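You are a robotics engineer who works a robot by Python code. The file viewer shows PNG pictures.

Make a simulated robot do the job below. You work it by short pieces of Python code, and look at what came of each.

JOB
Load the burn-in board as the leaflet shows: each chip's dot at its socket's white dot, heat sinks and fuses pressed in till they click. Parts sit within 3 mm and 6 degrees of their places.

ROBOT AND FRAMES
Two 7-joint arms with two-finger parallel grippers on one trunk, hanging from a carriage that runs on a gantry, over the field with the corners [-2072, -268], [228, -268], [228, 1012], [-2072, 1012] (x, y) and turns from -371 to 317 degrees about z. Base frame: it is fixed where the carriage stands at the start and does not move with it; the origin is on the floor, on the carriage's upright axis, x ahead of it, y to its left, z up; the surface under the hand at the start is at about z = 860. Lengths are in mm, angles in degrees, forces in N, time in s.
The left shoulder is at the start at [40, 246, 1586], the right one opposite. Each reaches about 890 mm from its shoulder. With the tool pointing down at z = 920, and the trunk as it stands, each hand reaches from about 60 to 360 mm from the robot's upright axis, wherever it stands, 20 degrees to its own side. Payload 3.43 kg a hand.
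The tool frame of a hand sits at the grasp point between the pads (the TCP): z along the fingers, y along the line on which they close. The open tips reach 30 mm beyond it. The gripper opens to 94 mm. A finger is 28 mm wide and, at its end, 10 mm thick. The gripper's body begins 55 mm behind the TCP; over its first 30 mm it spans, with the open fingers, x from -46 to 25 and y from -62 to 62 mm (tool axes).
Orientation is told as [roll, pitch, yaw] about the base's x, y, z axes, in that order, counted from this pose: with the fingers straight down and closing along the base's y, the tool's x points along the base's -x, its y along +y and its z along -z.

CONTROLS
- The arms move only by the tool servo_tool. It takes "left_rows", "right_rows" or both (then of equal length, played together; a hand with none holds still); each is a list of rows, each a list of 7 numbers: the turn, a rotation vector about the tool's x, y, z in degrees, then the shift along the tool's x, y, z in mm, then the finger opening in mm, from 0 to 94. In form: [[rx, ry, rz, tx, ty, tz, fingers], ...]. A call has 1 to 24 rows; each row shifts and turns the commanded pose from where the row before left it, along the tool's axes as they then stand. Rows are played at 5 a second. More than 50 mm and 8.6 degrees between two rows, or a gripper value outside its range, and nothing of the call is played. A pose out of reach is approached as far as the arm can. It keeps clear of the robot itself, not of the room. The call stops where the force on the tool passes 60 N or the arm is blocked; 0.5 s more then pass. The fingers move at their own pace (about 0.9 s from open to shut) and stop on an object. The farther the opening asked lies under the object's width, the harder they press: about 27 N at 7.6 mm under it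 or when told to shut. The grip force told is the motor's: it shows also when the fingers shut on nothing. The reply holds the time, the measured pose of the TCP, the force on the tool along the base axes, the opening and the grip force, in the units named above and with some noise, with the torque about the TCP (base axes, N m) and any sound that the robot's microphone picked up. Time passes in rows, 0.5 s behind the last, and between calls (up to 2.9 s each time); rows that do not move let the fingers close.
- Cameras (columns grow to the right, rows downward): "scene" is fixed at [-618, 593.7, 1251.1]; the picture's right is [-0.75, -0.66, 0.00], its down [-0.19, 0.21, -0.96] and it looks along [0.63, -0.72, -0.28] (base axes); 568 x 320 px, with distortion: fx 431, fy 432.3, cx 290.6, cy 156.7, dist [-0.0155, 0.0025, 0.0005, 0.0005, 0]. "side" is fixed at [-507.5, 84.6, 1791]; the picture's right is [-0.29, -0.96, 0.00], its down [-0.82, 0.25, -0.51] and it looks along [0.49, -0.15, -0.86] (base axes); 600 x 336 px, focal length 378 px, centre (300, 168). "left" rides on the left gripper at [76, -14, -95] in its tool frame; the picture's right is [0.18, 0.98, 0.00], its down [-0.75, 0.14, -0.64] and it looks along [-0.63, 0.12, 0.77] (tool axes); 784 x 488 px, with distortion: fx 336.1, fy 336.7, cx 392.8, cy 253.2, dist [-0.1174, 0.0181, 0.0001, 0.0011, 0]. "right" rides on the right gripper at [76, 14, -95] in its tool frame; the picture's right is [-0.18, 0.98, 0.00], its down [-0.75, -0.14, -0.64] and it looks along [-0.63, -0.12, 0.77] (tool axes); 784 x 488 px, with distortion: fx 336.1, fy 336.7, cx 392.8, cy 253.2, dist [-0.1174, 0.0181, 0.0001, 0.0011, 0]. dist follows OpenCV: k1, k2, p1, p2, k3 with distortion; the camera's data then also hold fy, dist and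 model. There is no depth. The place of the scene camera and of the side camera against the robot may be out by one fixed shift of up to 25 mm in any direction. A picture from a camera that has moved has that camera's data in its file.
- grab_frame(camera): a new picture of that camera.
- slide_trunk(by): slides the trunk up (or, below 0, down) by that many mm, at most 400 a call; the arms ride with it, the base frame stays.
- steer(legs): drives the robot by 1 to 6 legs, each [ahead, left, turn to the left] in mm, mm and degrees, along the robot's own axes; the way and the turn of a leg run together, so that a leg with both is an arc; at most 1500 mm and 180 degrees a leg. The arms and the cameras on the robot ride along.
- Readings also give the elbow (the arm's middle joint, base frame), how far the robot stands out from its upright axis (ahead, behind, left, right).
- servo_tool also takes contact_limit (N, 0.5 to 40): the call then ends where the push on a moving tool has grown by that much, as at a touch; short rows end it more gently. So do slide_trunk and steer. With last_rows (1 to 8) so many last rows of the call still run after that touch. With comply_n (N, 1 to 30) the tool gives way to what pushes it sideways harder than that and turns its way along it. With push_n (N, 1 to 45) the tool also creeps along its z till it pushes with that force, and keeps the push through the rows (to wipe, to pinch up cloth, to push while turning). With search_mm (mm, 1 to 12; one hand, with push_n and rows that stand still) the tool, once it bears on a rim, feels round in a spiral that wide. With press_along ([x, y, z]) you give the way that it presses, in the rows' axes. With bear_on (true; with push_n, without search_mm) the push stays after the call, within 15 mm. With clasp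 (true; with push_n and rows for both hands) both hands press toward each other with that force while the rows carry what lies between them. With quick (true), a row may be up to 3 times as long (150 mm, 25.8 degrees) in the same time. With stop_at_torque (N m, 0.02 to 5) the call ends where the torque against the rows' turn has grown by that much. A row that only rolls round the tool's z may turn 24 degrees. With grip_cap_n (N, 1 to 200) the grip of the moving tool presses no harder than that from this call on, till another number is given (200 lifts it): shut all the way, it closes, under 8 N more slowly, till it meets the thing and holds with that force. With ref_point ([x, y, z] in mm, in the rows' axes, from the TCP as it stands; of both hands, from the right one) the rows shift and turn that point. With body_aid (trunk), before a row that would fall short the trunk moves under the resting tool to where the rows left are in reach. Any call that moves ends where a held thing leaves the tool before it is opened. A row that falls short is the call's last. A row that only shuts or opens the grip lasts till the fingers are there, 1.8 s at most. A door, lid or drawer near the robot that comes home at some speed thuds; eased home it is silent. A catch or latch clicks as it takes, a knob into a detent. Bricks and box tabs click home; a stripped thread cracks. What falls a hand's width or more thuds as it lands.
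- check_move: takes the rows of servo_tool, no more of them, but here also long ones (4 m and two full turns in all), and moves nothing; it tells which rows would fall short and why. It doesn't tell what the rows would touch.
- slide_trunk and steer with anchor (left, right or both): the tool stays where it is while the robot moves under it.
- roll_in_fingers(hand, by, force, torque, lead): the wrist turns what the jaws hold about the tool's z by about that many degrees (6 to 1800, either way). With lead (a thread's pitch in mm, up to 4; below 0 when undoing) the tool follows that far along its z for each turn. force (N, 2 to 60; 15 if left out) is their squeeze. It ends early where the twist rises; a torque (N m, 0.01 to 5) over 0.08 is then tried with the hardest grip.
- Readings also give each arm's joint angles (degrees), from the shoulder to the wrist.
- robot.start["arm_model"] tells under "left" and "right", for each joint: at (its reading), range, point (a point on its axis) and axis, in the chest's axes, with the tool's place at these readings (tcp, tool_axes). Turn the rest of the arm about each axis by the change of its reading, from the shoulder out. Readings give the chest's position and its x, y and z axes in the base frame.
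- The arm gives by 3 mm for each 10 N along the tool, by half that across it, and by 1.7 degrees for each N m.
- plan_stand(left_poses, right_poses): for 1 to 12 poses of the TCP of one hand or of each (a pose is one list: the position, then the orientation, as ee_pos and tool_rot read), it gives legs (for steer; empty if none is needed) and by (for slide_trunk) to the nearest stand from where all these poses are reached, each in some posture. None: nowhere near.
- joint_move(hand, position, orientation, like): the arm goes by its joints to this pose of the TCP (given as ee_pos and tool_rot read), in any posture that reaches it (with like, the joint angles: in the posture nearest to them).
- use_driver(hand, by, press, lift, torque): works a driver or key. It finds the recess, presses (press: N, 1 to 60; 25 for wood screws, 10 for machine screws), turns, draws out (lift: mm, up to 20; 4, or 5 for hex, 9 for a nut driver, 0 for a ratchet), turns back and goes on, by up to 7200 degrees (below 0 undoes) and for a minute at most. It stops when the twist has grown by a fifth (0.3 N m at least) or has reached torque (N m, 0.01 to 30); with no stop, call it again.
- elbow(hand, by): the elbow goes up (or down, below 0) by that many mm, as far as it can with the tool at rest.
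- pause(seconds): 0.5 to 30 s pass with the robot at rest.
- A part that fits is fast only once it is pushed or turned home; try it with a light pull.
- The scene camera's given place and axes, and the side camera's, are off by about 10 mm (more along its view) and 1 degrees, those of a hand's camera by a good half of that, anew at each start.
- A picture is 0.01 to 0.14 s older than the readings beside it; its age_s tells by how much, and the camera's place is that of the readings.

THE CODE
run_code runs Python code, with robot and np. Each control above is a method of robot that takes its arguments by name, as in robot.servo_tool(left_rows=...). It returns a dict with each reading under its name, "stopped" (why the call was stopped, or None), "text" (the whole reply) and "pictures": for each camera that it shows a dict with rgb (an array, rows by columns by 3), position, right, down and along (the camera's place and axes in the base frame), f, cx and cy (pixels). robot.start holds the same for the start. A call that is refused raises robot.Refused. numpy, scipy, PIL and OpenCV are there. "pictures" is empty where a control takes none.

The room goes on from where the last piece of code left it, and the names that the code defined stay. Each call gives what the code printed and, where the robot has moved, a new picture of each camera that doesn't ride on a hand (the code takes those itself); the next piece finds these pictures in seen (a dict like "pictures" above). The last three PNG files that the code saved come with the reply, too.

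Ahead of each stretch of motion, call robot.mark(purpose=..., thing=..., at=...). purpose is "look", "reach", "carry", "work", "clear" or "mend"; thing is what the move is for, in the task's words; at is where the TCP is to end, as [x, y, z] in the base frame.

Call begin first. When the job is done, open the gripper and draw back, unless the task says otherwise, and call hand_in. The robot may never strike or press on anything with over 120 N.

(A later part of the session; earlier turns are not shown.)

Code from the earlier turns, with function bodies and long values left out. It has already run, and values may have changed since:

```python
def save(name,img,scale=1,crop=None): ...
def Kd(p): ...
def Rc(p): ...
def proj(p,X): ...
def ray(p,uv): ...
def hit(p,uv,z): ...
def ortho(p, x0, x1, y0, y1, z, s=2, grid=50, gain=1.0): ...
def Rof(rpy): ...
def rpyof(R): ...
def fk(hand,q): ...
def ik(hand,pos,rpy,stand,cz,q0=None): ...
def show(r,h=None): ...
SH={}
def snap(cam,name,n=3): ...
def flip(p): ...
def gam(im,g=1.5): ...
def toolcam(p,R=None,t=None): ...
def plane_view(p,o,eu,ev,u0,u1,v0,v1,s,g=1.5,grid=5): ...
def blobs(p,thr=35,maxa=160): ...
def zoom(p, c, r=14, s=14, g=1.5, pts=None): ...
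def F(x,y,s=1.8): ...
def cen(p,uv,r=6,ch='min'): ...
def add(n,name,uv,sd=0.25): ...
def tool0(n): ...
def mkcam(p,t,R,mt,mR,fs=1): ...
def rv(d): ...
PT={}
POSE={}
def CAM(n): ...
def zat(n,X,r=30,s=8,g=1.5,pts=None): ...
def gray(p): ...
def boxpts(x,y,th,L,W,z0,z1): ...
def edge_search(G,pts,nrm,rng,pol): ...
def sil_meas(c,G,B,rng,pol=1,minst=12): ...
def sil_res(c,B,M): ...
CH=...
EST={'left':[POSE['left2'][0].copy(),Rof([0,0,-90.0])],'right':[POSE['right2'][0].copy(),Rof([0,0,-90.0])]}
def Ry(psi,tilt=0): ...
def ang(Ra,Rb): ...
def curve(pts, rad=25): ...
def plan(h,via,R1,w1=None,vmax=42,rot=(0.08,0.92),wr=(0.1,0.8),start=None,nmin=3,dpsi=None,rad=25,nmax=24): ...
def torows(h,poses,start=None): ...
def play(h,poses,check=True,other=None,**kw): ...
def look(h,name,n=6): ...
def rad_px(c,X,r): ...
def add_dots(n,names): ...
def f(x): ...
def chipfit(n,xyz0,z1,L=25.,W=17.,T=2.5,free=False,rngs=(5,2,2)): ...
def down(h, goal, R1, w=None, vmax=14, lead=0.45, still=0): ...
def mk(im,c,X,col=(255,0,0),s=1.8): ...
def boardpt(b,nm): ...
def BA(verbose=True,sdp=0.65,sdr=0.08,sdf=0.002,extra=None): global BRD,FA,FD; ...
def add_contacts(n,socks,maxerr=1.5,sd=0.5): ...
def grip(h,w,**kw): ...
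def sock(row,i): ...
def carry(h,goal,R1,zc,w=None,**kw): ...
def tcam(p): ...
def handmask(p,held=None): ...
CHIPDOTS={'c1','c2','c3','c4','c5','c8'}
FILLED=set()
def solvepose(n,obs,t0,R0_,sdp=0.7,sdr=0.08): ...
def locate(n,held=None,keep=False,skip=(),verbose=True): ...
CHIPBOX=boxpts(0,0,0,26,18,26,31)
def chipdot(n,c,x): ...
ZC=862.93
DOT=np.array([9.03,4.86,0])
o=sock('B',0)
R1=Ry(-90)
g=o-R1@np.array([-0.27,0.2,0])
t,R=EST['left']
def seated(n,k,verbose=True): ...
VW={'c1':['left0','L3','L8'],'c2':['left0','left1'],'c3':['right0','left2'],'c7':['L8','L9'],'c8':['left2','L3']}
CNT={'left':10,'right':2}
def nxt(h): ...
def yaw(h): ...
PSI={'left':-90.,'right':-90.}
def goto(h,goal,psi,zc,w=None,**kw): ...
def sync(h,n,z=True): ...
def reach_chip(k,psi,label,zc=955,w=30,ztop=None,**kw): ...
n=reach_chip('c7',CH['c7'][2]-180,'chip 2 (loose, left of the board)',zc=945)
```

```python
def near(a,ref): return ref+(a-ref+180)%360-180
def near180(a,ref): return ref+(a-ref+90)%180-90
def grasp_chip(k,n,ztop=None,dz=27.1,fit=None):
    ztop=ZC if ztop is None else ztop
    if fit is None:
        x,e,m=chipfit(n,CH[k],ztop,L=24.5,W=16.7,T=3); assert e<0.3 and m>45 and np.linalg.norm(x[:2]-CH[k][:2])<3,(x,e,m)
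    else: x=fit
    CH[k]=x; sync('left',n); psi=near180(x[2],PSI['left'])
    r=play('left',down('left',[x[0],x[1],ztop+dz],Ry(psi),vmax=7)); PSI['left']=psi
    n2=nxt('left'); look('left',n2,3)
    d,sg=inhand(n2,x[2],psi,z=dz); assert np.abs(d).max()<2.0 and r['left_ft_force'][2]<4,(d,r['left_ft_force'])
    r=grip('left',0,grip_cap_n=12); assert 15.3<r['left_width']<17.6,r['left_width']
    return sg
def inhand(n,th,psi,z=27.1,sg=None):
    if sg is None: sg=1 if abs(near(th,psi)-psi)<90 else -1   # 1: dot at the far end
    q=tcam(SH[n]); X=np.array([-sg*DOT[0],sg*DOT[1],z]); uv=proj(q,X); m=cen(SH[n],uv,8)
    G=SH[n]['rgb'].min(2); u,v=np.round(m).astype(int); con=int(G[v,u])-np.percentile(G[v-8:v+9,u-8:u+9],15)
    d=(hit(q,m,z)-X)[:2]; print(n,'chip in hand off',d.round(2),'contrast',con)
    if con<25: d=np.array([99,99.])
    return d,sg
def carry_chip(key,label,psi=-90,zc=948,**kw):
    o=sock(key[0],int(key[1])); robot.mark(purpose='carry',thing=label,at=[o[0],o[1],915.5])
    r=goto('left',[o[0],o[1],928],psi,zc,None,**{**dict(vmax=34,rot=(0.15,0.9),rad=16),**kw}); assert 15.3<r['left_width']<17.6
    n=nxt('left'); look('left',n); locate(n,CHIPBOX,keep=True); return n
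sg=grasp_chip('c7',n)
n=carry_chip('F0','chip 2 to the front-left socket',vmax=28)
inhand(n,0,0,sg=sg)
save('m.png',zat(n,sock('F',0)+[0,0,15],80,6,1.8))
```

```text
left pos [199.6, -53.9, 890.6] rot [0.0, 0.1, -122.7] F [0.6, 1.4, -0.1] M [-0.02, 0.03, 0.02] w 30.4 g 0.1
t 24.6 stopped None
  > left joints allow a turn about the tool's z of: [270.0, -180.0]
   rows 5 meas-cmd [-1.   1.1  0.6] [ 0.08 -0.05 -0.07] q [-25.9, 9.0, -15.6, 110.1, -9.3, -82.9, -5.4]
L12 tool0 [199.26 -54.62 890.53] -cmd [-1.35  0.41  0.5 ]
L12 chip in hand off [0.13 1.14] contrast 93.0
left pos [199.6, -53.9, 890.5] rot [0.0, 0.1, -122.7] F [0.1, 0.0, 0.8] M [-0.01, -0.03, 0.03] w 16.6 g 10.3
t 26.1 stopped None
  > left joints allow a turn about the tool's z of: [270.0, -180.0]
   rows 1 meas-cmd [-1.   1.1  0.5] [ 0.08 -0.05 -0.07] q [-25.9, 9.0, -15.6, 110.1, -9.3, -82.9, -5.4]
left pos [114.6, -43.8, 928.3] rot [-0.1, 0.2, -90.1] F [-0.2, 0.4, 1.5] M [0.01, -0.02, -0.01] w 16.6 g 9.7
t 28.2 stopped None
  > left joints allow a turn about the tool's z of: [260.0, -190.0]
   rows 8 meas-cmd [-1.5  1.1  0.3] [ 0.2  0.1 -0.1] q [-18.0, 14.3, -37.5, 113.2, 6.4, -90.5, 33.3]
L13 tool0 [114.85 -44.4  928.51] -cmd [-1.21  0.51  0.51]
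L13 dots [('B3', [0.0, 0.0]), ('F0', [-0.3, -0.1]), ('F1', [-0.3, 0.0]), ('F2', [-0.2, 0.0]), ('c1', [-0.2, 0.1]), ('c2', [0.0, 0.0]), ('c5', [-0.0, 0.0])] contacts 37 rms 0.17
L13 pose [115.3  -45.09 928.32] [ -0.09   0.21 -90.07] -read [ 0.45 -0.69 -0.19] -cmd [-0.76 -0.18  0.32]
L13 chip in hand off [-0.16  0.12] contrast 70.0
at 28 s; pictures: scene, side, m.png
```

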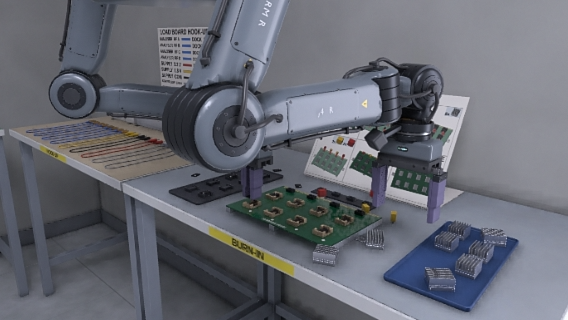

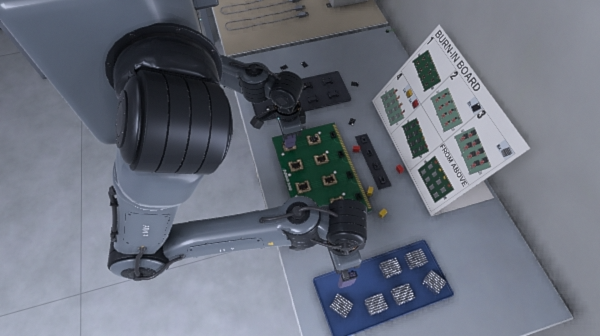

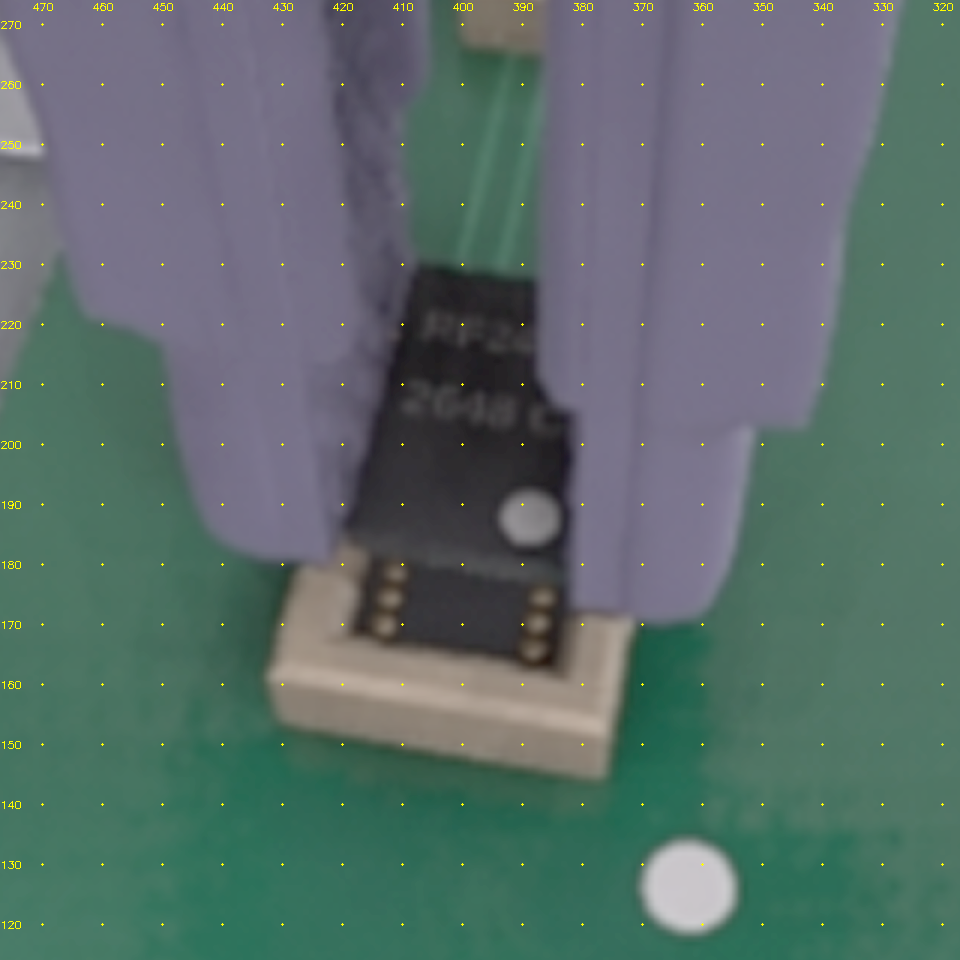

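```python
def place_chip(key,n,sg,label,psi=-90,z=27.1,tol=1.0):
    o=sock(key[0],int(key[1])); d,_=inhand(n,0,0,z=z,sg=sg); assert np.abs(d).max()<2
    d=np.r_[d[0],0.1,0]; sync('left',n); R1=Ry(psi); g=o-R1@d; g[2]=915.3
    r=play('left',down('left',g,R1,vmax=6))
    n=nxt('left'); look('left',n,4); t,R=locate(n,CHIPBOX); e=(t+R@(d+[0,0,30])-o)[:2]; print('chip-socket',e)
    if np.abs(e).max()>tol:
        t0,Rr=EST['left']; r=play('left',[(t0+[-e[0]*.5,-e[1]*.5,0.3],Rr,0),(t0+[-e[0],-e[1],0.3],Rr,0)])
        n=nxt('left'); look('left',n,4); t,R=locate(n,CHIPBOX); e=(t+R@(d+[0,0,30])-o)[:2]; print('chip-socket',e); assert np.abs(e).max()<1.3
    assert t[2]<916.6
    robot.mark(purpose='clear',thing=label,at=[g[0],g[1],916])
    grip('left',28); FILLED.add(key)
    n=nxt('left'); look('left',n,4); locate(n,CHIPBOX,verbose=False); seated(n,key)
    save('m.png',zat(n,o+[0,0,9],60,7,1.8)); return n
n=place_chip('F0',n,sg,'chip 2 in its socket')
```

```text
L13 chip in hand off [-0.16  0.12] contrast 70.0
left pos [115.4, -44.0, 916.9] rot [-0.1, 0.2, -89.6] F [0.1, -0.6, -0.6] M [0.02, 0.01, 0.01] w 16.6 g 10.9
t 29.2 stopped None
  > left joints allow a turn about the tool's z of: [270.0, -200.0]
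   rows 4 meas-cmd [-0.6  0.7  1.6] [0.2 0.1 0.4] q [-18.1, 13.9, -37.3, 111.1, 6.5, -88.5, 33.3]
L14 tool0 [115.83 -43.23 916.76] -cmd [-0.14  1.51  1.46]
L14 dots [('B3', [0.1, 0.1]), ('F0', [-0.3, -0.1]), ('F1', [-0.3, -0.0]), ('F2', [-0.3, -0.0]), ('c1', [-0.1, -0.1]), ('c2', [0.1, -0.1]), ('c5', [-0.0, 0.2])] contacts 38 rms 0.19
L14 pose [115.95 -44.55 915.77] [ -0.1    0.22 -89.61] -read [ 0.12 -1.32 -0.98] -cmd [-0.01  0.19  0.47]
chip-socket [-0.06  0.31]
left pos [115.2, -43.9, 916.9] rot [0.3, -0.2, -89.6] F [-1.1, -0.7, 0.1] M [0.01, 0.0, -0.03] w 28.4 g 0.1
t 30.0 stopped None
  > left joints allow a turn about the tool's z of: [270.0, -200.0]
   rows 1 meas-cmd [-0.8  0.8  1.6] [-0.2 -0.3  0.4] q [-17.6, 14.7, -38.3, 111.2, 6.8, -88.4, 34.2]
L15 tool0 [115.71 -44.26 917.12] -cmd [-0.25  0.48  1.82]
L15 pose [115.62 -44.46 915.66] [  0.24  -0.18 -89.6 ] -read [-0.09 -0.2  -1.46] -cmd [-0.34  0.28  0.36]
F0 dot off by [ 0.02 -0.05] px [0.  0.1]
at 30 s; pictures: scene, side, m.png
```

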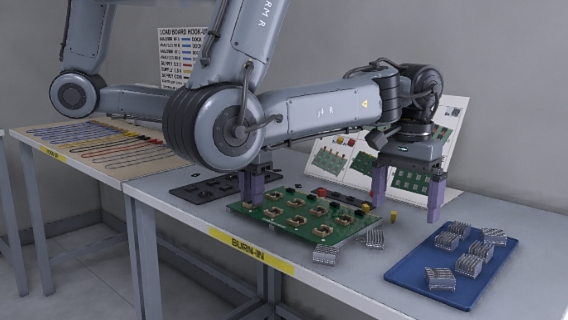

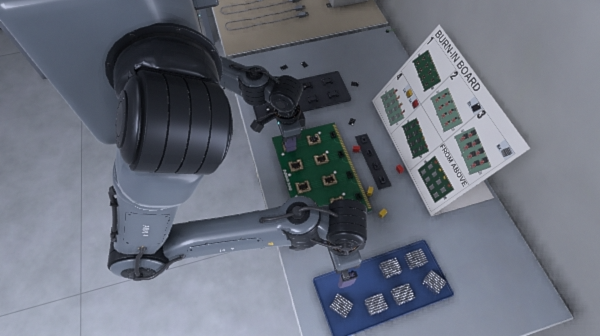

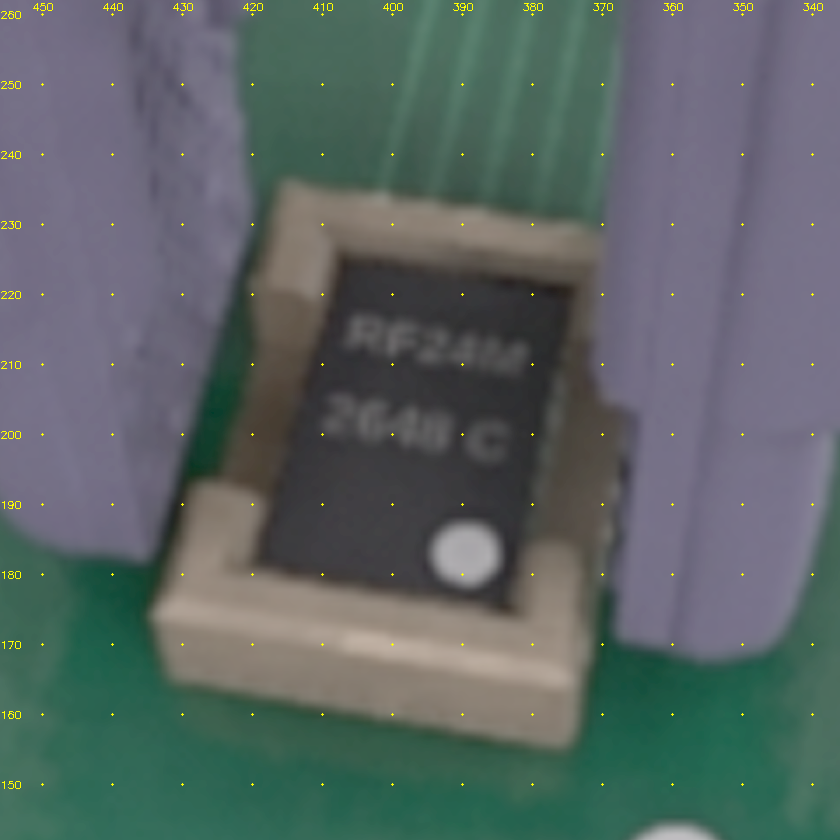

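```python
ZTR=PT['c5'][2]
for k in('c4','c5'): CH[k]=np.r_[(PT[k]-rv([0,0,90])@DOT)[:2],90]
n=reach_chip('c5',-90,'chip 3 (in the tray, front)',zc=945,w=21.5,ztop=ZTR)
def traydot(n,k):
    c=CAM(n); m=cen(SH[n],proj(c,PT[k]),8); X=hit(c,m,ZTR); print(k,'dot',X,X-PT[k]); return np.r_[(X-rv([0,0,90])@DOT)[:2],90]
x=traydot(n,'c5'); print(x)
save('m.png',zat(n,[x[0],x[1],ZTR+6],55,9,2.2,boxpts(*x,24.5,16.7,ZTR,ZTR)))
```

```text
left pos [277.6, -26.6, 920.3] rot [0.1, -0.2, -89.5] F [-0.8, -0.9, 0.1] M [-0.02, -0.02, 0.0] w 21.1 g 0.0
t 32.0 stopped None
  > left joints allow a turn about the tool's z of: [240.0, -240.0]
   rows 8 meas-cmd [-0.2  1.5  0.2] [-0.2 -0.1  0.5] q [-35.5, -0.6, 0.6, 119.7, 1.2, -84.0, -1.7]
L16 tool0 [277.61 -26.9  920.  ] -cmd [-0.17  1.15 -0.12]
L16 dots [('B0', [0.1, -0.1]), ('B1', [-0.1, 0.1]), ('c2', [-0.1, 0.1])] contacts 0 rms 0.09
L16 pose [277.55 -27.19 919.94] [ -0.    -0.21 -89.6 ] -read [-0.07 -0.29 -0.06] -cmd [-0.23  0.86 -0.17]
c5 dot [272.87 -18.67 874.11] [-0.05  0.35  0.  ]
[277.73 -27.7   90.  ]
at 32 s; pictures: scene, side, m.png
```

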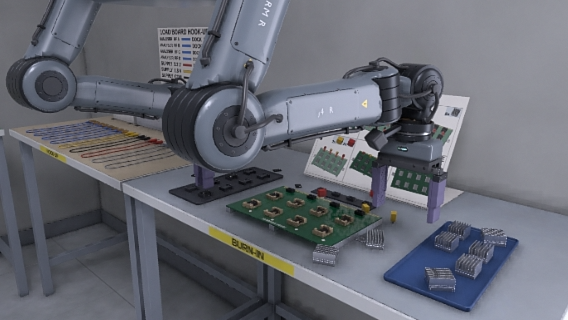

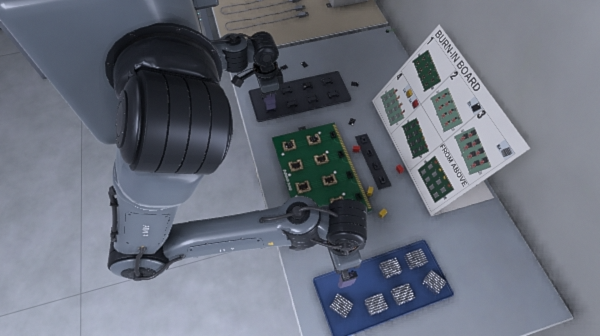

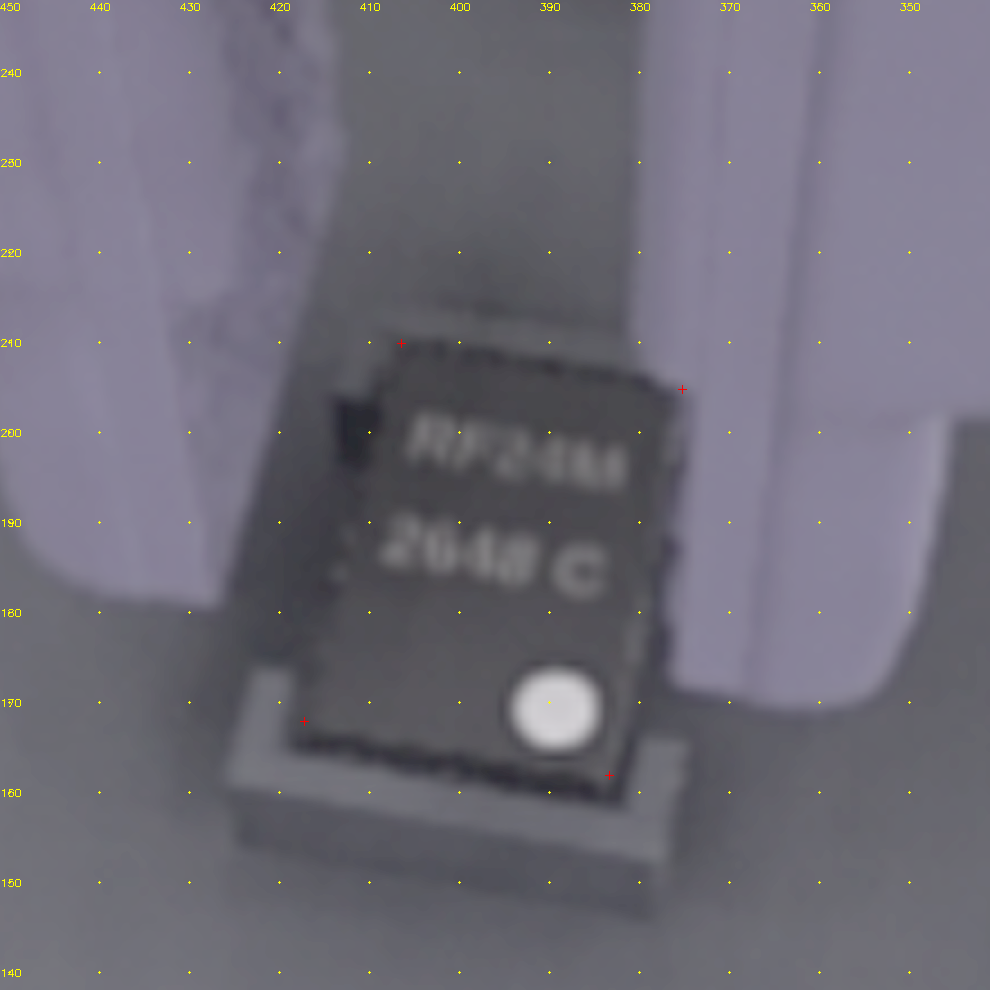

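```python
sync('left',n); CH['c5']=x
r=play('left',down('left',[x[0],x[1],902.0],Ry(-90),vmax=7,still=2))
n=nxt('left'); look('left',n,4); t,R=locate(n,CHIPBOX); inhand(n,90,-90,z=t[2]-ZTR)
save('m.png',zat(n,[x[0],x[1],ZTR],55,9,2.2))
```

```text
left pos [276.5, -27.6, 902.0] rot [0.0, -0.2, -90.1] F [0.4, 0.0, -0.4] M [-0.01, 0.03, 0.02] w 21.1 g 0.1
t 33.2 stopped None
  > left joints allow a turn about the tool's z of: [290.0, -140.0]
   rows 6 meas-cmd [-1.2  0.1  0. ] [-0.2  0.  -0.1] q [-34.8, -0.6, 0.6, 116.5, 0.9, -81.5, -1.9]
L17 tool0 [276.68 -27.88 902.33] -cmd [-1.04 -0.18  0.33]
L17 dots [('B0', [0.1, 0.0]), ('B1', [-0.0, -0.0])] contacts 0 rms 0.05
L17 pose [277.56 -28.06 902.07] [ -0.04  -0.18 -90.14] -read [ 0.88 -0.18 -0.26] -cmd [-0.17 -0.36  0.07]
L17 chip in hand off [0.35 0.22] contrast 92.0
at 33 s; pictures: scene, side, m.png
```

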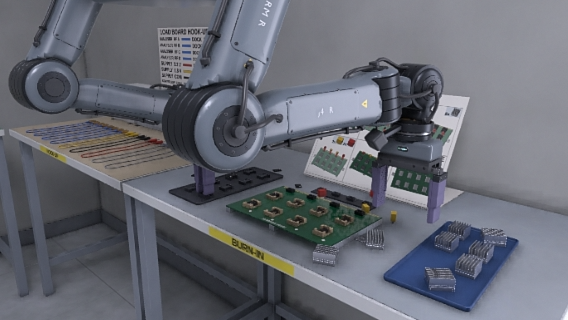

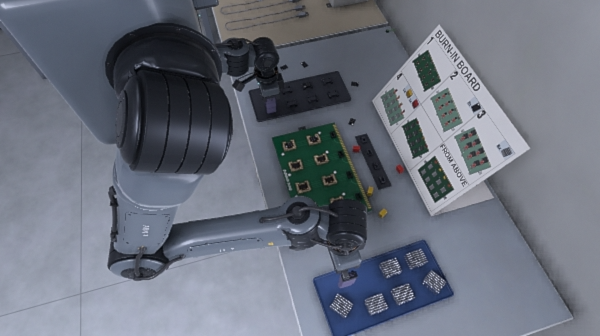

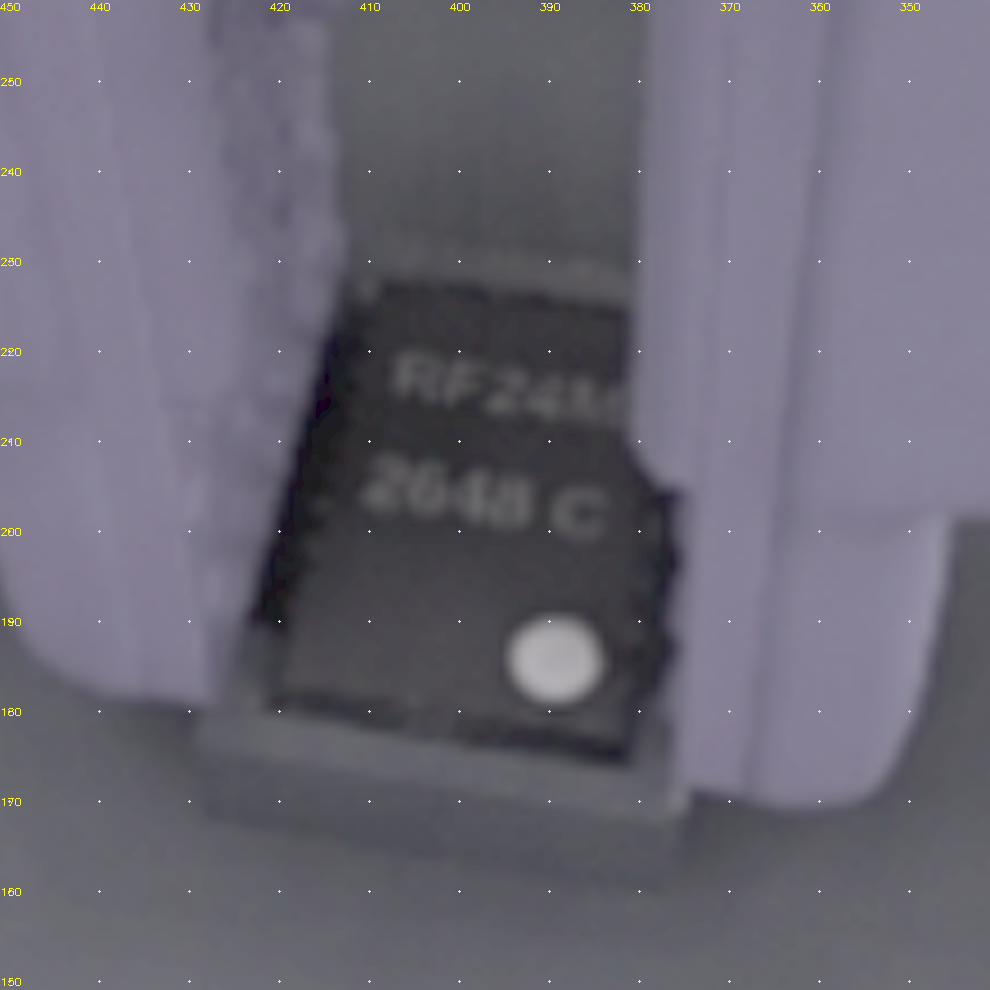

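```python
r=grip('left',0,grip_cap_n=12); assert 15.3<r['left_width']<17.6,r['left_width']
sg=-1
n=carry_chip('F1','chip 3 to the second front socket')
inhand(n,0,0,z=28,sg=sg)
save('m.png',zat(n,sock('F',1)+[0,0,15],80,6,1.8))
```

```text
left pos [276.6, -28.1, 902.0] rot [0.1, -0.1, -90.1] F [0.1, 0.3, 3.6] M [0.03, 0.02, 0.0] w 16.6 g 10.1
t 34.2 stopped None
  > left joints allow a turn about the tool's z of: [290.0, -140.0]
   rows 1 meas-cmd [-1.1 -0.4  0. ] [-0.1 -0.1 -0.1] q [-34.7, -0.5, 0.5, 116.4, 1.0, -81.7, -1.8]
left pos [43.4, -44.2, 929.4] rot [0.1, -0.1, -90.1] F [0.5, 0.3, -0.5] M [-0.01, 0.0, -0.01] w 16.6 g 9.8
t 36.8 stopped None
  > left joints allow a turn about the tool's z of: [280.0, -180.0]
   rows 11 meas-cmd [-0.7  0.7  1.4] [-0.1 -0.1 -0.1] q [-8.9, 11.5, -50.2, 106.7, 7.7, -92.2, 43.4]
L18 tool0 [ 43.47 -44.35 929.33] -cmd [-0.6   0.54  1.33]
L18 dots [('F0', [-0.2, -0.1]), ('F1', [-0.2, -0.0]), ('F2', [-0.2, 0.0]), ('F3', [-0.3, -0.0]), ('c4', [0.1, -0.1])] contacts 34 rms 0.17
L18 pose [ 43.99 -44.44 928.11] [  0.09  -0.08 -90.09] -read [ 0.52 -0.1  -1.22] -cmd [-0.08  0.44  0.11]
L18 chip in hand off [ 0.4  -0.04] contrast 68.0
at 37 s; pictures: scene, side, m.png
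```

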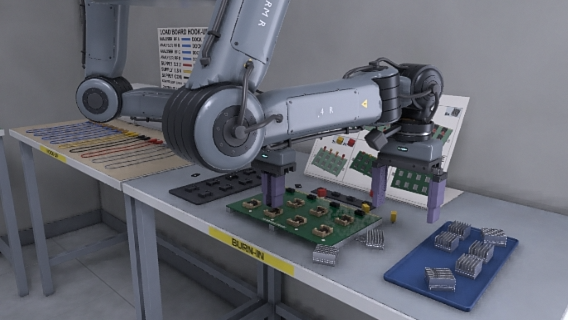

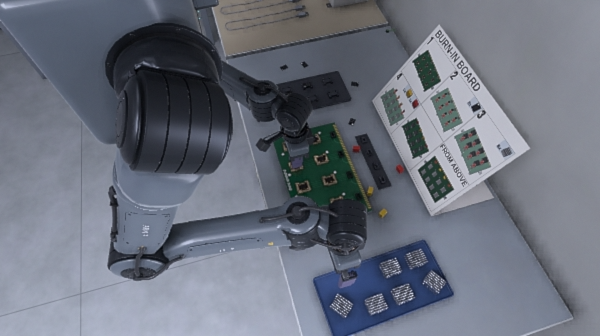

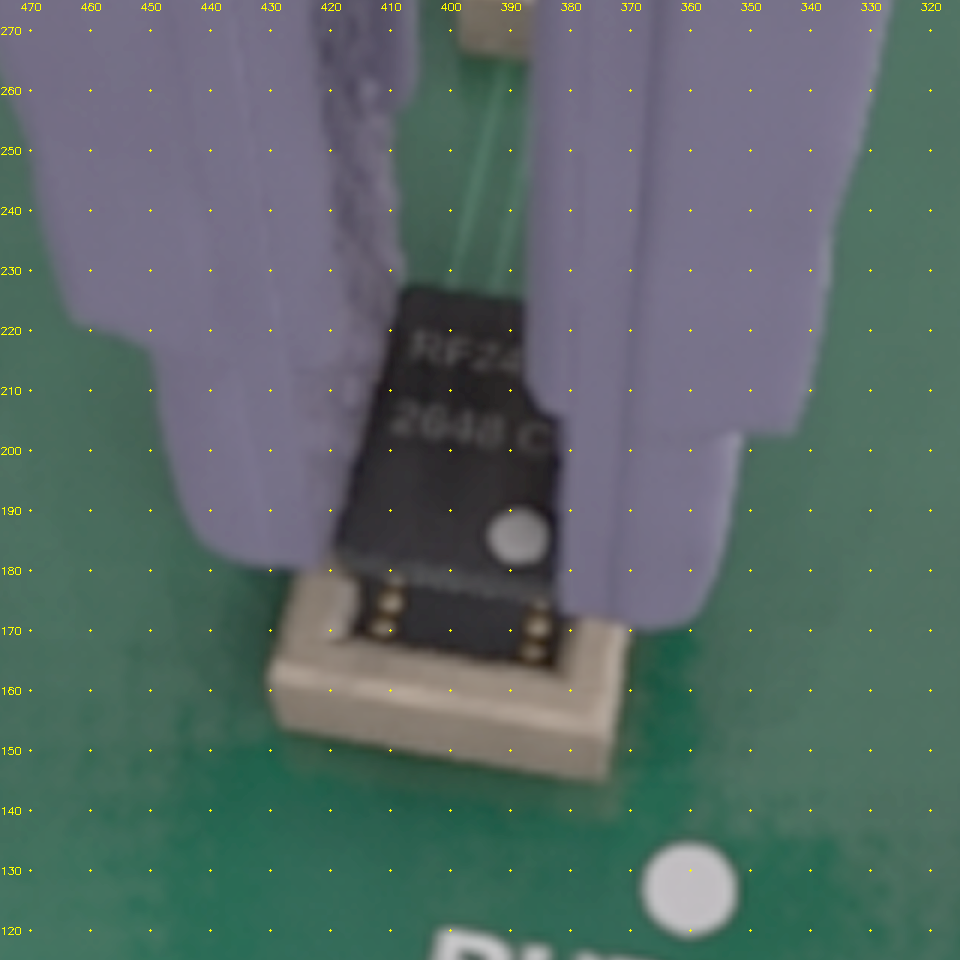

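```python
n=place_chip('F1',n,sg,'chip 3 in its socket',z=28)
def seatok(n,k):
    c=CAM(n); o=sock(k[0],int(k[1])); X=o+[0,0,8.2]+rv([0,0,-90 if k[0]=='B' else 90])@DOT
    return np.linalg.norm(hit(c,seated(n,k),X[2])-X)<0.9
assert seatok(n,'F1')
n=reach_chip('c4',-90,'chip 4 (in the tray, back)',zc=950,w=21.5,ztop=ZTR)
x=traydot(n,'c4'); print(x)
save('n.png',zat(n,[x[0],x[1],ZTR+6],55,7,2.2,boxpts(*x,24.5,16.7,ZTR,ZTR)))
```

```text
L18 chip in hand off [ 0.4  -0.04] contrast 68.0
left pos [44.0, -44.8, 916.5] rot [-0.3, 0.3, -90.0] F [0.8, 0.5, 1.7] M [-0.01, -0.07, 0.04] w 16.6 g 10.3
t 37.8 stopped None
  > left joints allow a turn about the tool's z of: [280.0, -190.0]
   rows 4 meas-cmd [0.  0.5 1.2] [0.3 0.3 0. ] q [-9.7, 10.7, -48.9, 104.6, 7.4, -90.3, 42.3]
L19 tool0 [ 43.9  -44.8  916.46] -cmd [-0.06  0.48  1.16]
L19 dots [('F0', [-0.1, -0.0]), ('F1', [-0.2, -0.0]), ('F2', [-0.2, 0.0]), ('F3', [-0.3, -0.0]), ('c1', [-0.2, 0.0]), ('c4', [0.2, 0.1])] contacts 33 rms 0.17
L19 pose [ 44.65 -44.9  915.85] [ -0.26   0.3  -90.14] -read [ 0.75 -0.1  -0.62] -cmd [0.68 0.38 0.55]
chip-socket [0.55 0.54]
left pos [44.0, -44.9, 916.4] rot [-0.3, 0.3, -90.0] F [-0.2, -0.3, 0.3] M [0.02, 0.0, 0.01] w 28.4 g 0.2
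t 38.6 stopped None
  > left joints allow a turn about the tool's z of: [280.0, -190.0]
   rows 1 meas-cmd [0.  0.4 1.1] [0.3 0.3 0. ] q [-9.6, 10.7, -49.0, 104.6, 7.4, -90.3, 42.4]
L20 tool0 [ 43.9  -44.9  916.36] -cmd [-0.06  0.38  1.06]
L20 pose [ 44.42 -44.99 915.52] [ -0.2    0.29 -90.12] -read [ 0.52 -0.09 -0.85] -cmd [0.45 0.29 0.22]
F1 dot off by [ 0.21 -0.06] px [0.4 0.2]
F1 dot off by [ 0.21 -0.06] px [0.4 0.2]
left pos [339.1, -168.3, 919.8] rot [-0.2, -0.1, -90.1] F [-0.4, 0.9, -0.5] M [0.01, -0.02, 0.02] w 21.4 g 0.1
t 41.4 stopped None
  > left joints allow a turn about the tool's z of: [220.0, -250.0]
   rows 12 meas-cmd [ 1.5 -0.5 -0.3] [-0.1  0.2 -0.1] q [-10.0, -2.3, 11.5, 101.5, -1.3, -91.2, -10.5]
L21 tool0 [ 338.62 -168.2   919.69] -cmd [ 1.05 -0.36 -0.42]
L21 dots [('c1', [-0.3, 0.0]), ('c2', [0.2, -0.0]), ('c8', [-0.0, -0.1])] contacts 0 rms 0.15
L21 pose [ 338.07 -167.99  919.42] [ -0.2   -0.09 -90.17] -read [-0.55  0.2  -0.27] -cmd [ 0.5  -0.16 -0.7 ]
c4 dot [ 332.86 -158.77  874.11] [0.15 0.04 0.  ]
[ 337.72 -167.8    90.  ]
at 41 s; pictures: scene, side, m.png, n.png
```

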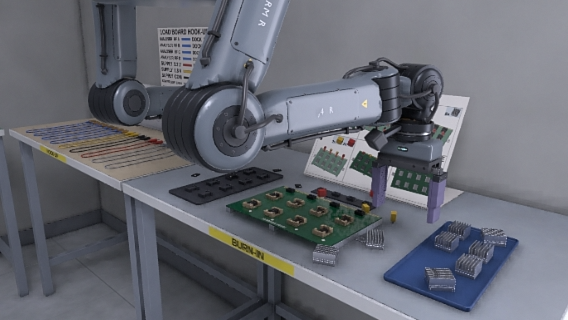

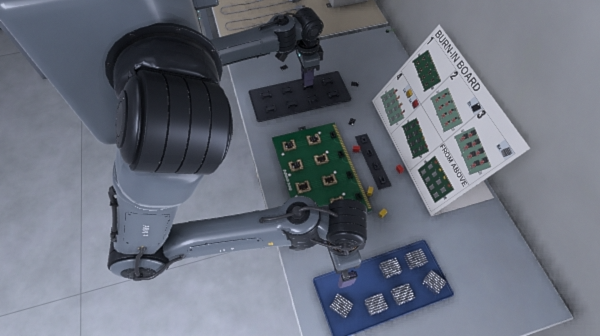

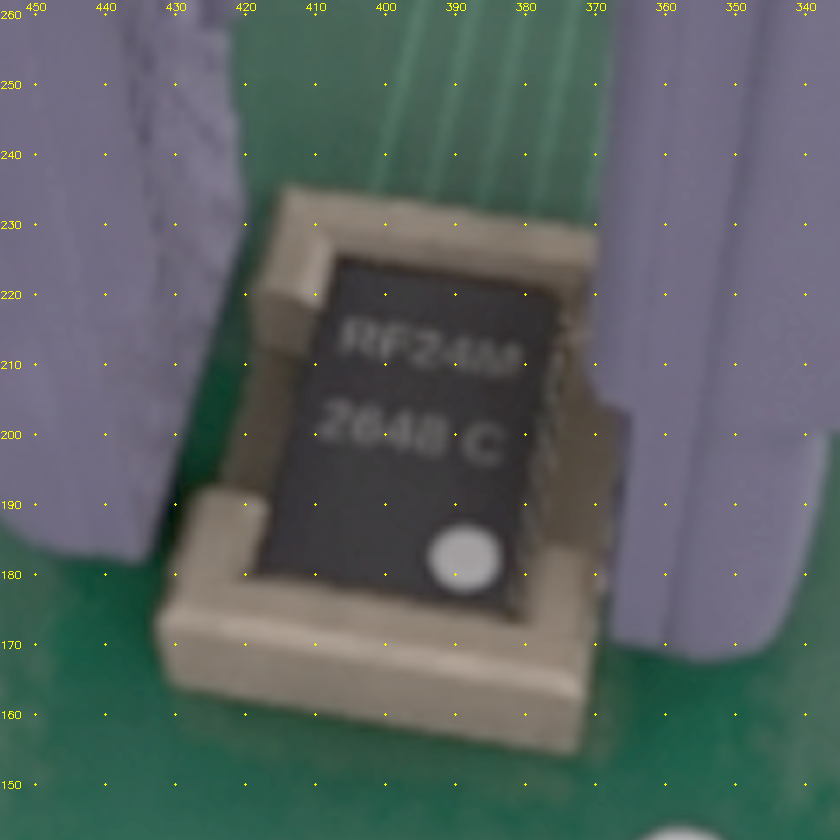

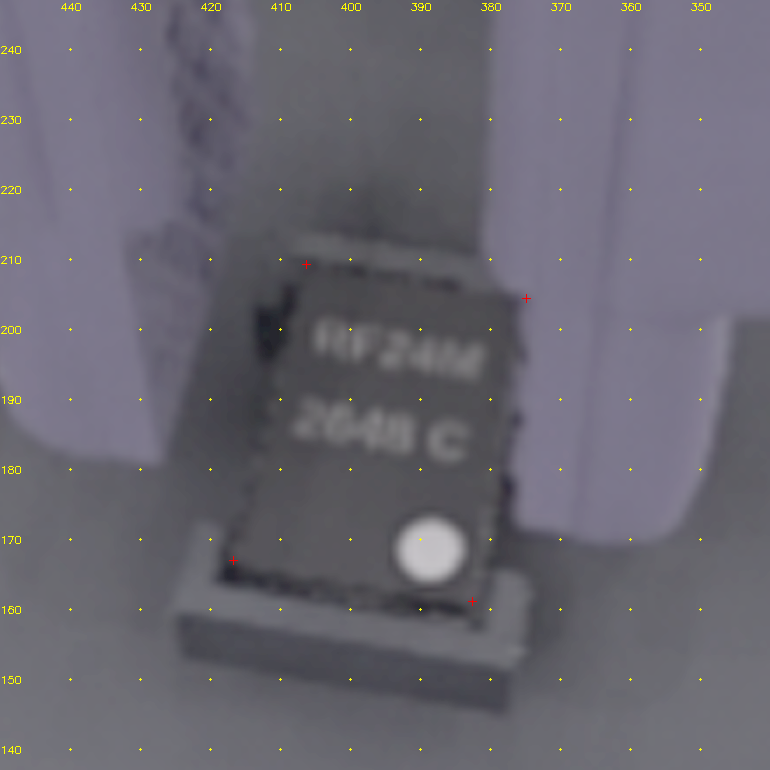

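```python
sg=grasp_chip('c4',n,ztop=ZTR,dz=28.0,fit=x)
n=carry_chip('F2','chip 4 to the third front socket',vmax=40,zc=950)
n=place_chip('F2',n,sg,'chip 4 in its socket',z=28)
print(seatok(n,'F2'))
```

```text
left pos [337.7, -166.2, 902.0] rot [0.2, 0.3, -90.1] F [-0.5, 0.2, 2.6] M [-0.01, 0.06, -0.02] w 21.5 g 0.5
t 42.5 stopped None
  > left joints allow a turn about the tool's z of: [240.0, -260.0]
   rows 4 meas-cmd [-0.   1.6 -0.1] [ 0.3 -0.2 -0.1] q [-9.9, -1.6, 10.7, 98.6, -1.0, -88.8, -9.9]
L22 tool0 [ 337.5  -166.81  902.78] -cmd [-0.22  0.98  0.66]
L22 chip in hand off [-0.47 -0.32] contrast 84.0
left pos [338.2, -168.5, 902.6] rot [0.0, 0.1, -89.8] F [-0.2, 0.1, 3.2] M [-0.01, -0.01, 0.01] w 16.3 g 9.8
t 43.5 stopped None
  > left joints allow a turn about the tool's z of: [240.0, -260.0]
   rows 1 meas-cmd [ 0.5 -0.7  0.5] [0.1 0.  0.2] q [-9.8, -1.9, 11.0, 98.5, -1.1, -88.7, -10.0]
left pos [-28.0, -44.6, 927.8] rot [0.1, 0.2, -89.8] F [0.2, -0.6, -0.7] M [0.02, 0.01, 0.01] w 16.3 g 10.2
t 46.7 stopped None
  > left joints allow a turn about the tool's z of: [290.0, -180.0]
   rows 14 meas-cmd [-0.1  0.3 -0.2] [ 0.2 -0.1  0.2] q [-2.1, 4.1, -58.5, 97.3, 10.0, -92.9, 48.7]
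L23 tool0 [-27.99 -44.71 927.68] -cmd [-0.05  0.15 -0.32]
L23 dots [('F0', [0.0, -0.1]), ('F1', [-0.1, 0.0]), ('F2', [-0.2, -0.1]), ('F3', [-0.4, -0.1]), ('c1', [-0.1, 0.1])] contacts 19 rms 0.18
L23 pose [-28.78 -45.55 927.31] [  0.04   0.15 -89.83] -read [-0.79 -0.84 -0.37] -cmd [-0.84 -0.69 -0.69]
L23 chip in hand off [-0.03 -0.07] contrast 57.800000000000004
left pos [-28.5, -46.1, 916.5] rot [0.1, 0.2, -89.8] F [0.3, -0.6, -0.1] M [-0.02, 0.0, -0.01] w 16.3 g 9.8
t 47.7 stopped None
  > left joints allow a turn about the tool's z of: [300.0, -180.0]
   rows 4 meas-cmd [-0.5 -1.3  1.2] [ 0.2 -0.1  0.2] q [-2.4, 4.0, -58.2, 95.6, 9.9, -91.1, 48.5]
L24 tool0 [-28.04 -44.81 916.03] -cmd [-0.    0.02  0.73]
L24 dots [('F0', [0.0, 0.0]), ('F1', [-0.1, 0.0]), ('F2', [-0.2, -0.1]), ('F3', [-0.3, -0.2])] contacts 18 rms 0.18
L24 pose [-27.68 -44.77 916.04] [  0.06   0.19 -89.82] -read [0.36 0.04 0.01] -cmd [0.36 0.06 0.74]
chip-socket [0.39 0.16]
left pos [-28.5, -46.2, 916.7] rot [0.1, 0.2, -89.8] F [0.1, -0.8, 0.3] M [0.05, -0.03, -0.01] w 28.5 g 0.0
t 48.5 stopped None
  > left joints allow a turn about the tool's z of: [300.0, -180.0]
   rows 1 meas-cmd [-0.5 -1.4  1.4] [ 0.2 -0.1  0.2] q [-2.4, 4.0, -58.2, 95.6, 9.9, -91.1, 48.5]
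L25 tool0 [-28.04 -44.86 916.23] -cmd [-0.   -0.03  0.93]
L25 pose [-27.91 -45.   916.03] [  0.05   0.19 -89.83] -read [ 0.13 -0.14 -0.21] -cmd [ 0.13 -0.16  0.73]
F2 dot off by [-0.06 -0.19] px [-0.2  0.4]
F2 dot off by [-0.06 -0.19] px [-0.2  0.4]
True
at 49 s; pictures: scene, side, m.png
```

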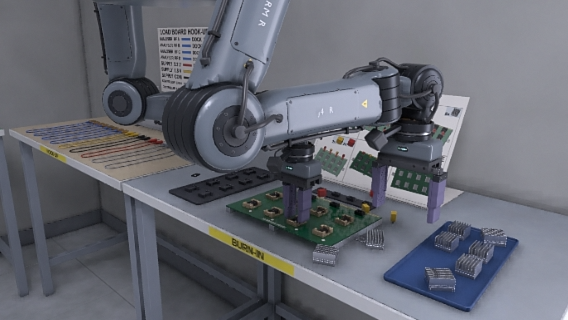

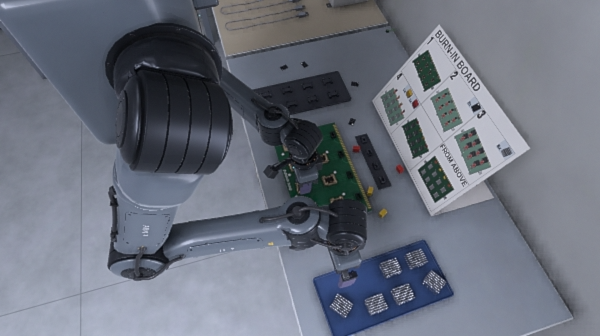

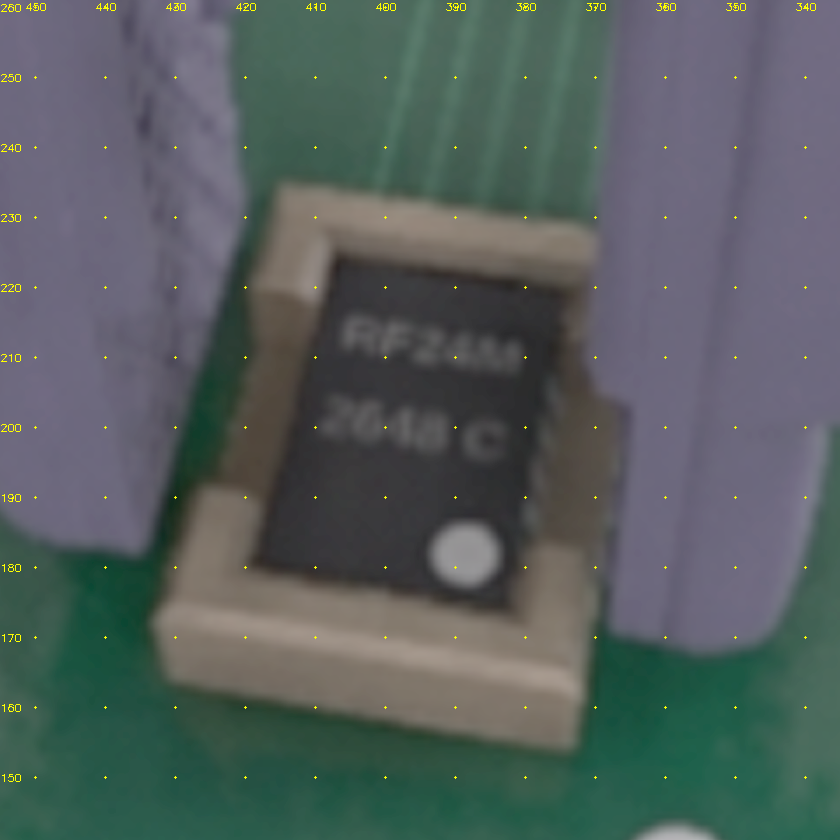

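```python
n=reach_chip('c2',CH['c2'][2]-180,'chip 5 (loose, beyond the tray)',zc=950,vmax=46)
save('n.png',gam(flip(SH[n]),1.4),1.2)
sg=grasp_chip('c2',n)
n=carry_chip('F3','chip 5 to the front-right socket',vmax=44,zc=950)
inhand(n,0,0,sg=sg)
save('m.png',zat(n,sock('F',3)+[0,0,15],80,5,1.8))
```

```text
left pos [446.8, -118.4, 908.3] rot [0.0, -0.1, -72.8] F [0.2, -0.7, 0.8] M [0.02, -0.01, 0.03] w 30.5 g 0.0
t 51.7 stopped None
  > left joints allow a turn about the tool's z of: [230.0, -250.0]
   rows 14 meas-cmd [-1.  -0.5 -0.6] [-0.1  -0.03  0.01] q [-9.4, -5.9, 31.2, 100.8, 2.1, -89.5, -16.8]
L26 tool0 [ 447.16 -118.23  908.67] -cmd [-0.64 -0.29 -0.26]
L26 dots [('c3', [0.0, 0.2])] contacts 0 rms 0.07
L26 pose [ 447.57 -118.62  909.15] [ -0.09  -0.14 -72.87] -read [ 0.42 -0.39  0.48] -cmd [-0.22 -0.68  0.22]
left pos [447.6, -118.1, 891.4] rot [0.1, 0.3, -72.8] F [-0.4, -0.2, -0.4] M [0.0, -0.03, 0.01] w 30.5 g 0.1
t 53.1 stopped None
  > left joints allow a turn about the tool's z of: [280.0, -190.0]
   rows 5 meas-cmd [-0.4 -0.2  1.4] [ 0.32 -0.01  0.11] q [-9.1, -5.5, 31.1, 97.4, 2.1, -87.0, -16.7]
L27 tool0 [ 447.49 -117.93  891.22] -cmd [-0.48 -0.02  1.19]
L27 chip in hand off [-0.22 -0.54] contrast 89.0
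left pos [447.6, -118.1, 891.3] rot [0.1, 0.5, -72.9] F [-0.7, 0.3, 0.2] M [0.0, 0.03, 0.01] w 16.5 g 10.5
t 54.7 stopped None
  > left joints allow a turn about the tool's z of: [280.0, -190.0]
   rows 1 meas-cmd [-0.4 -0.2  1.3] [0.51 0.05 0.01] q [-9.2, -5.5, 31.1, 97.4, 2.1, -87.0, -16.7]
left pos [-100.5, -44.6, 929.6] rot [-0.1, 0.1, -90.0] F [-0.1, 0.1, 0.3] M [0.01, -0.03, 0.03] w 16.5 g 10.8
t 58.5 stopped None
  > left joints allow a turn about the tool's z of: [130.0, -80.0]
   rows 17 meas-cmd [-0.6  0.2  1.6] [0.1 0.1 0. ] q [2.6, -5.0, -62.9, 86.4, 8.5, -92.0, 54.5]
L28 tool0 [-99.93 -45.07 928.77] -cmd [ 0.   -0.23  0.77]
L28 dots [('F0', [0.0, 0.0]), ('F1', [-0.0, -0.1]), ('F2', [-0.1, -0.0]), ('F3', [0.0, -0.0])] contacts 1 rms 0.18
L28 pose [-99.54 -44.47 928.19] [ -0.17   0.14 -90.02] -read [ 0.39  0.6  -0.58] -cmd [0.39 0.37 0.19]
L28 chip in hand off [-0.84  0.22] contrast 52.0
at 59 s; pictures: scene, side, n.png, m.png
```

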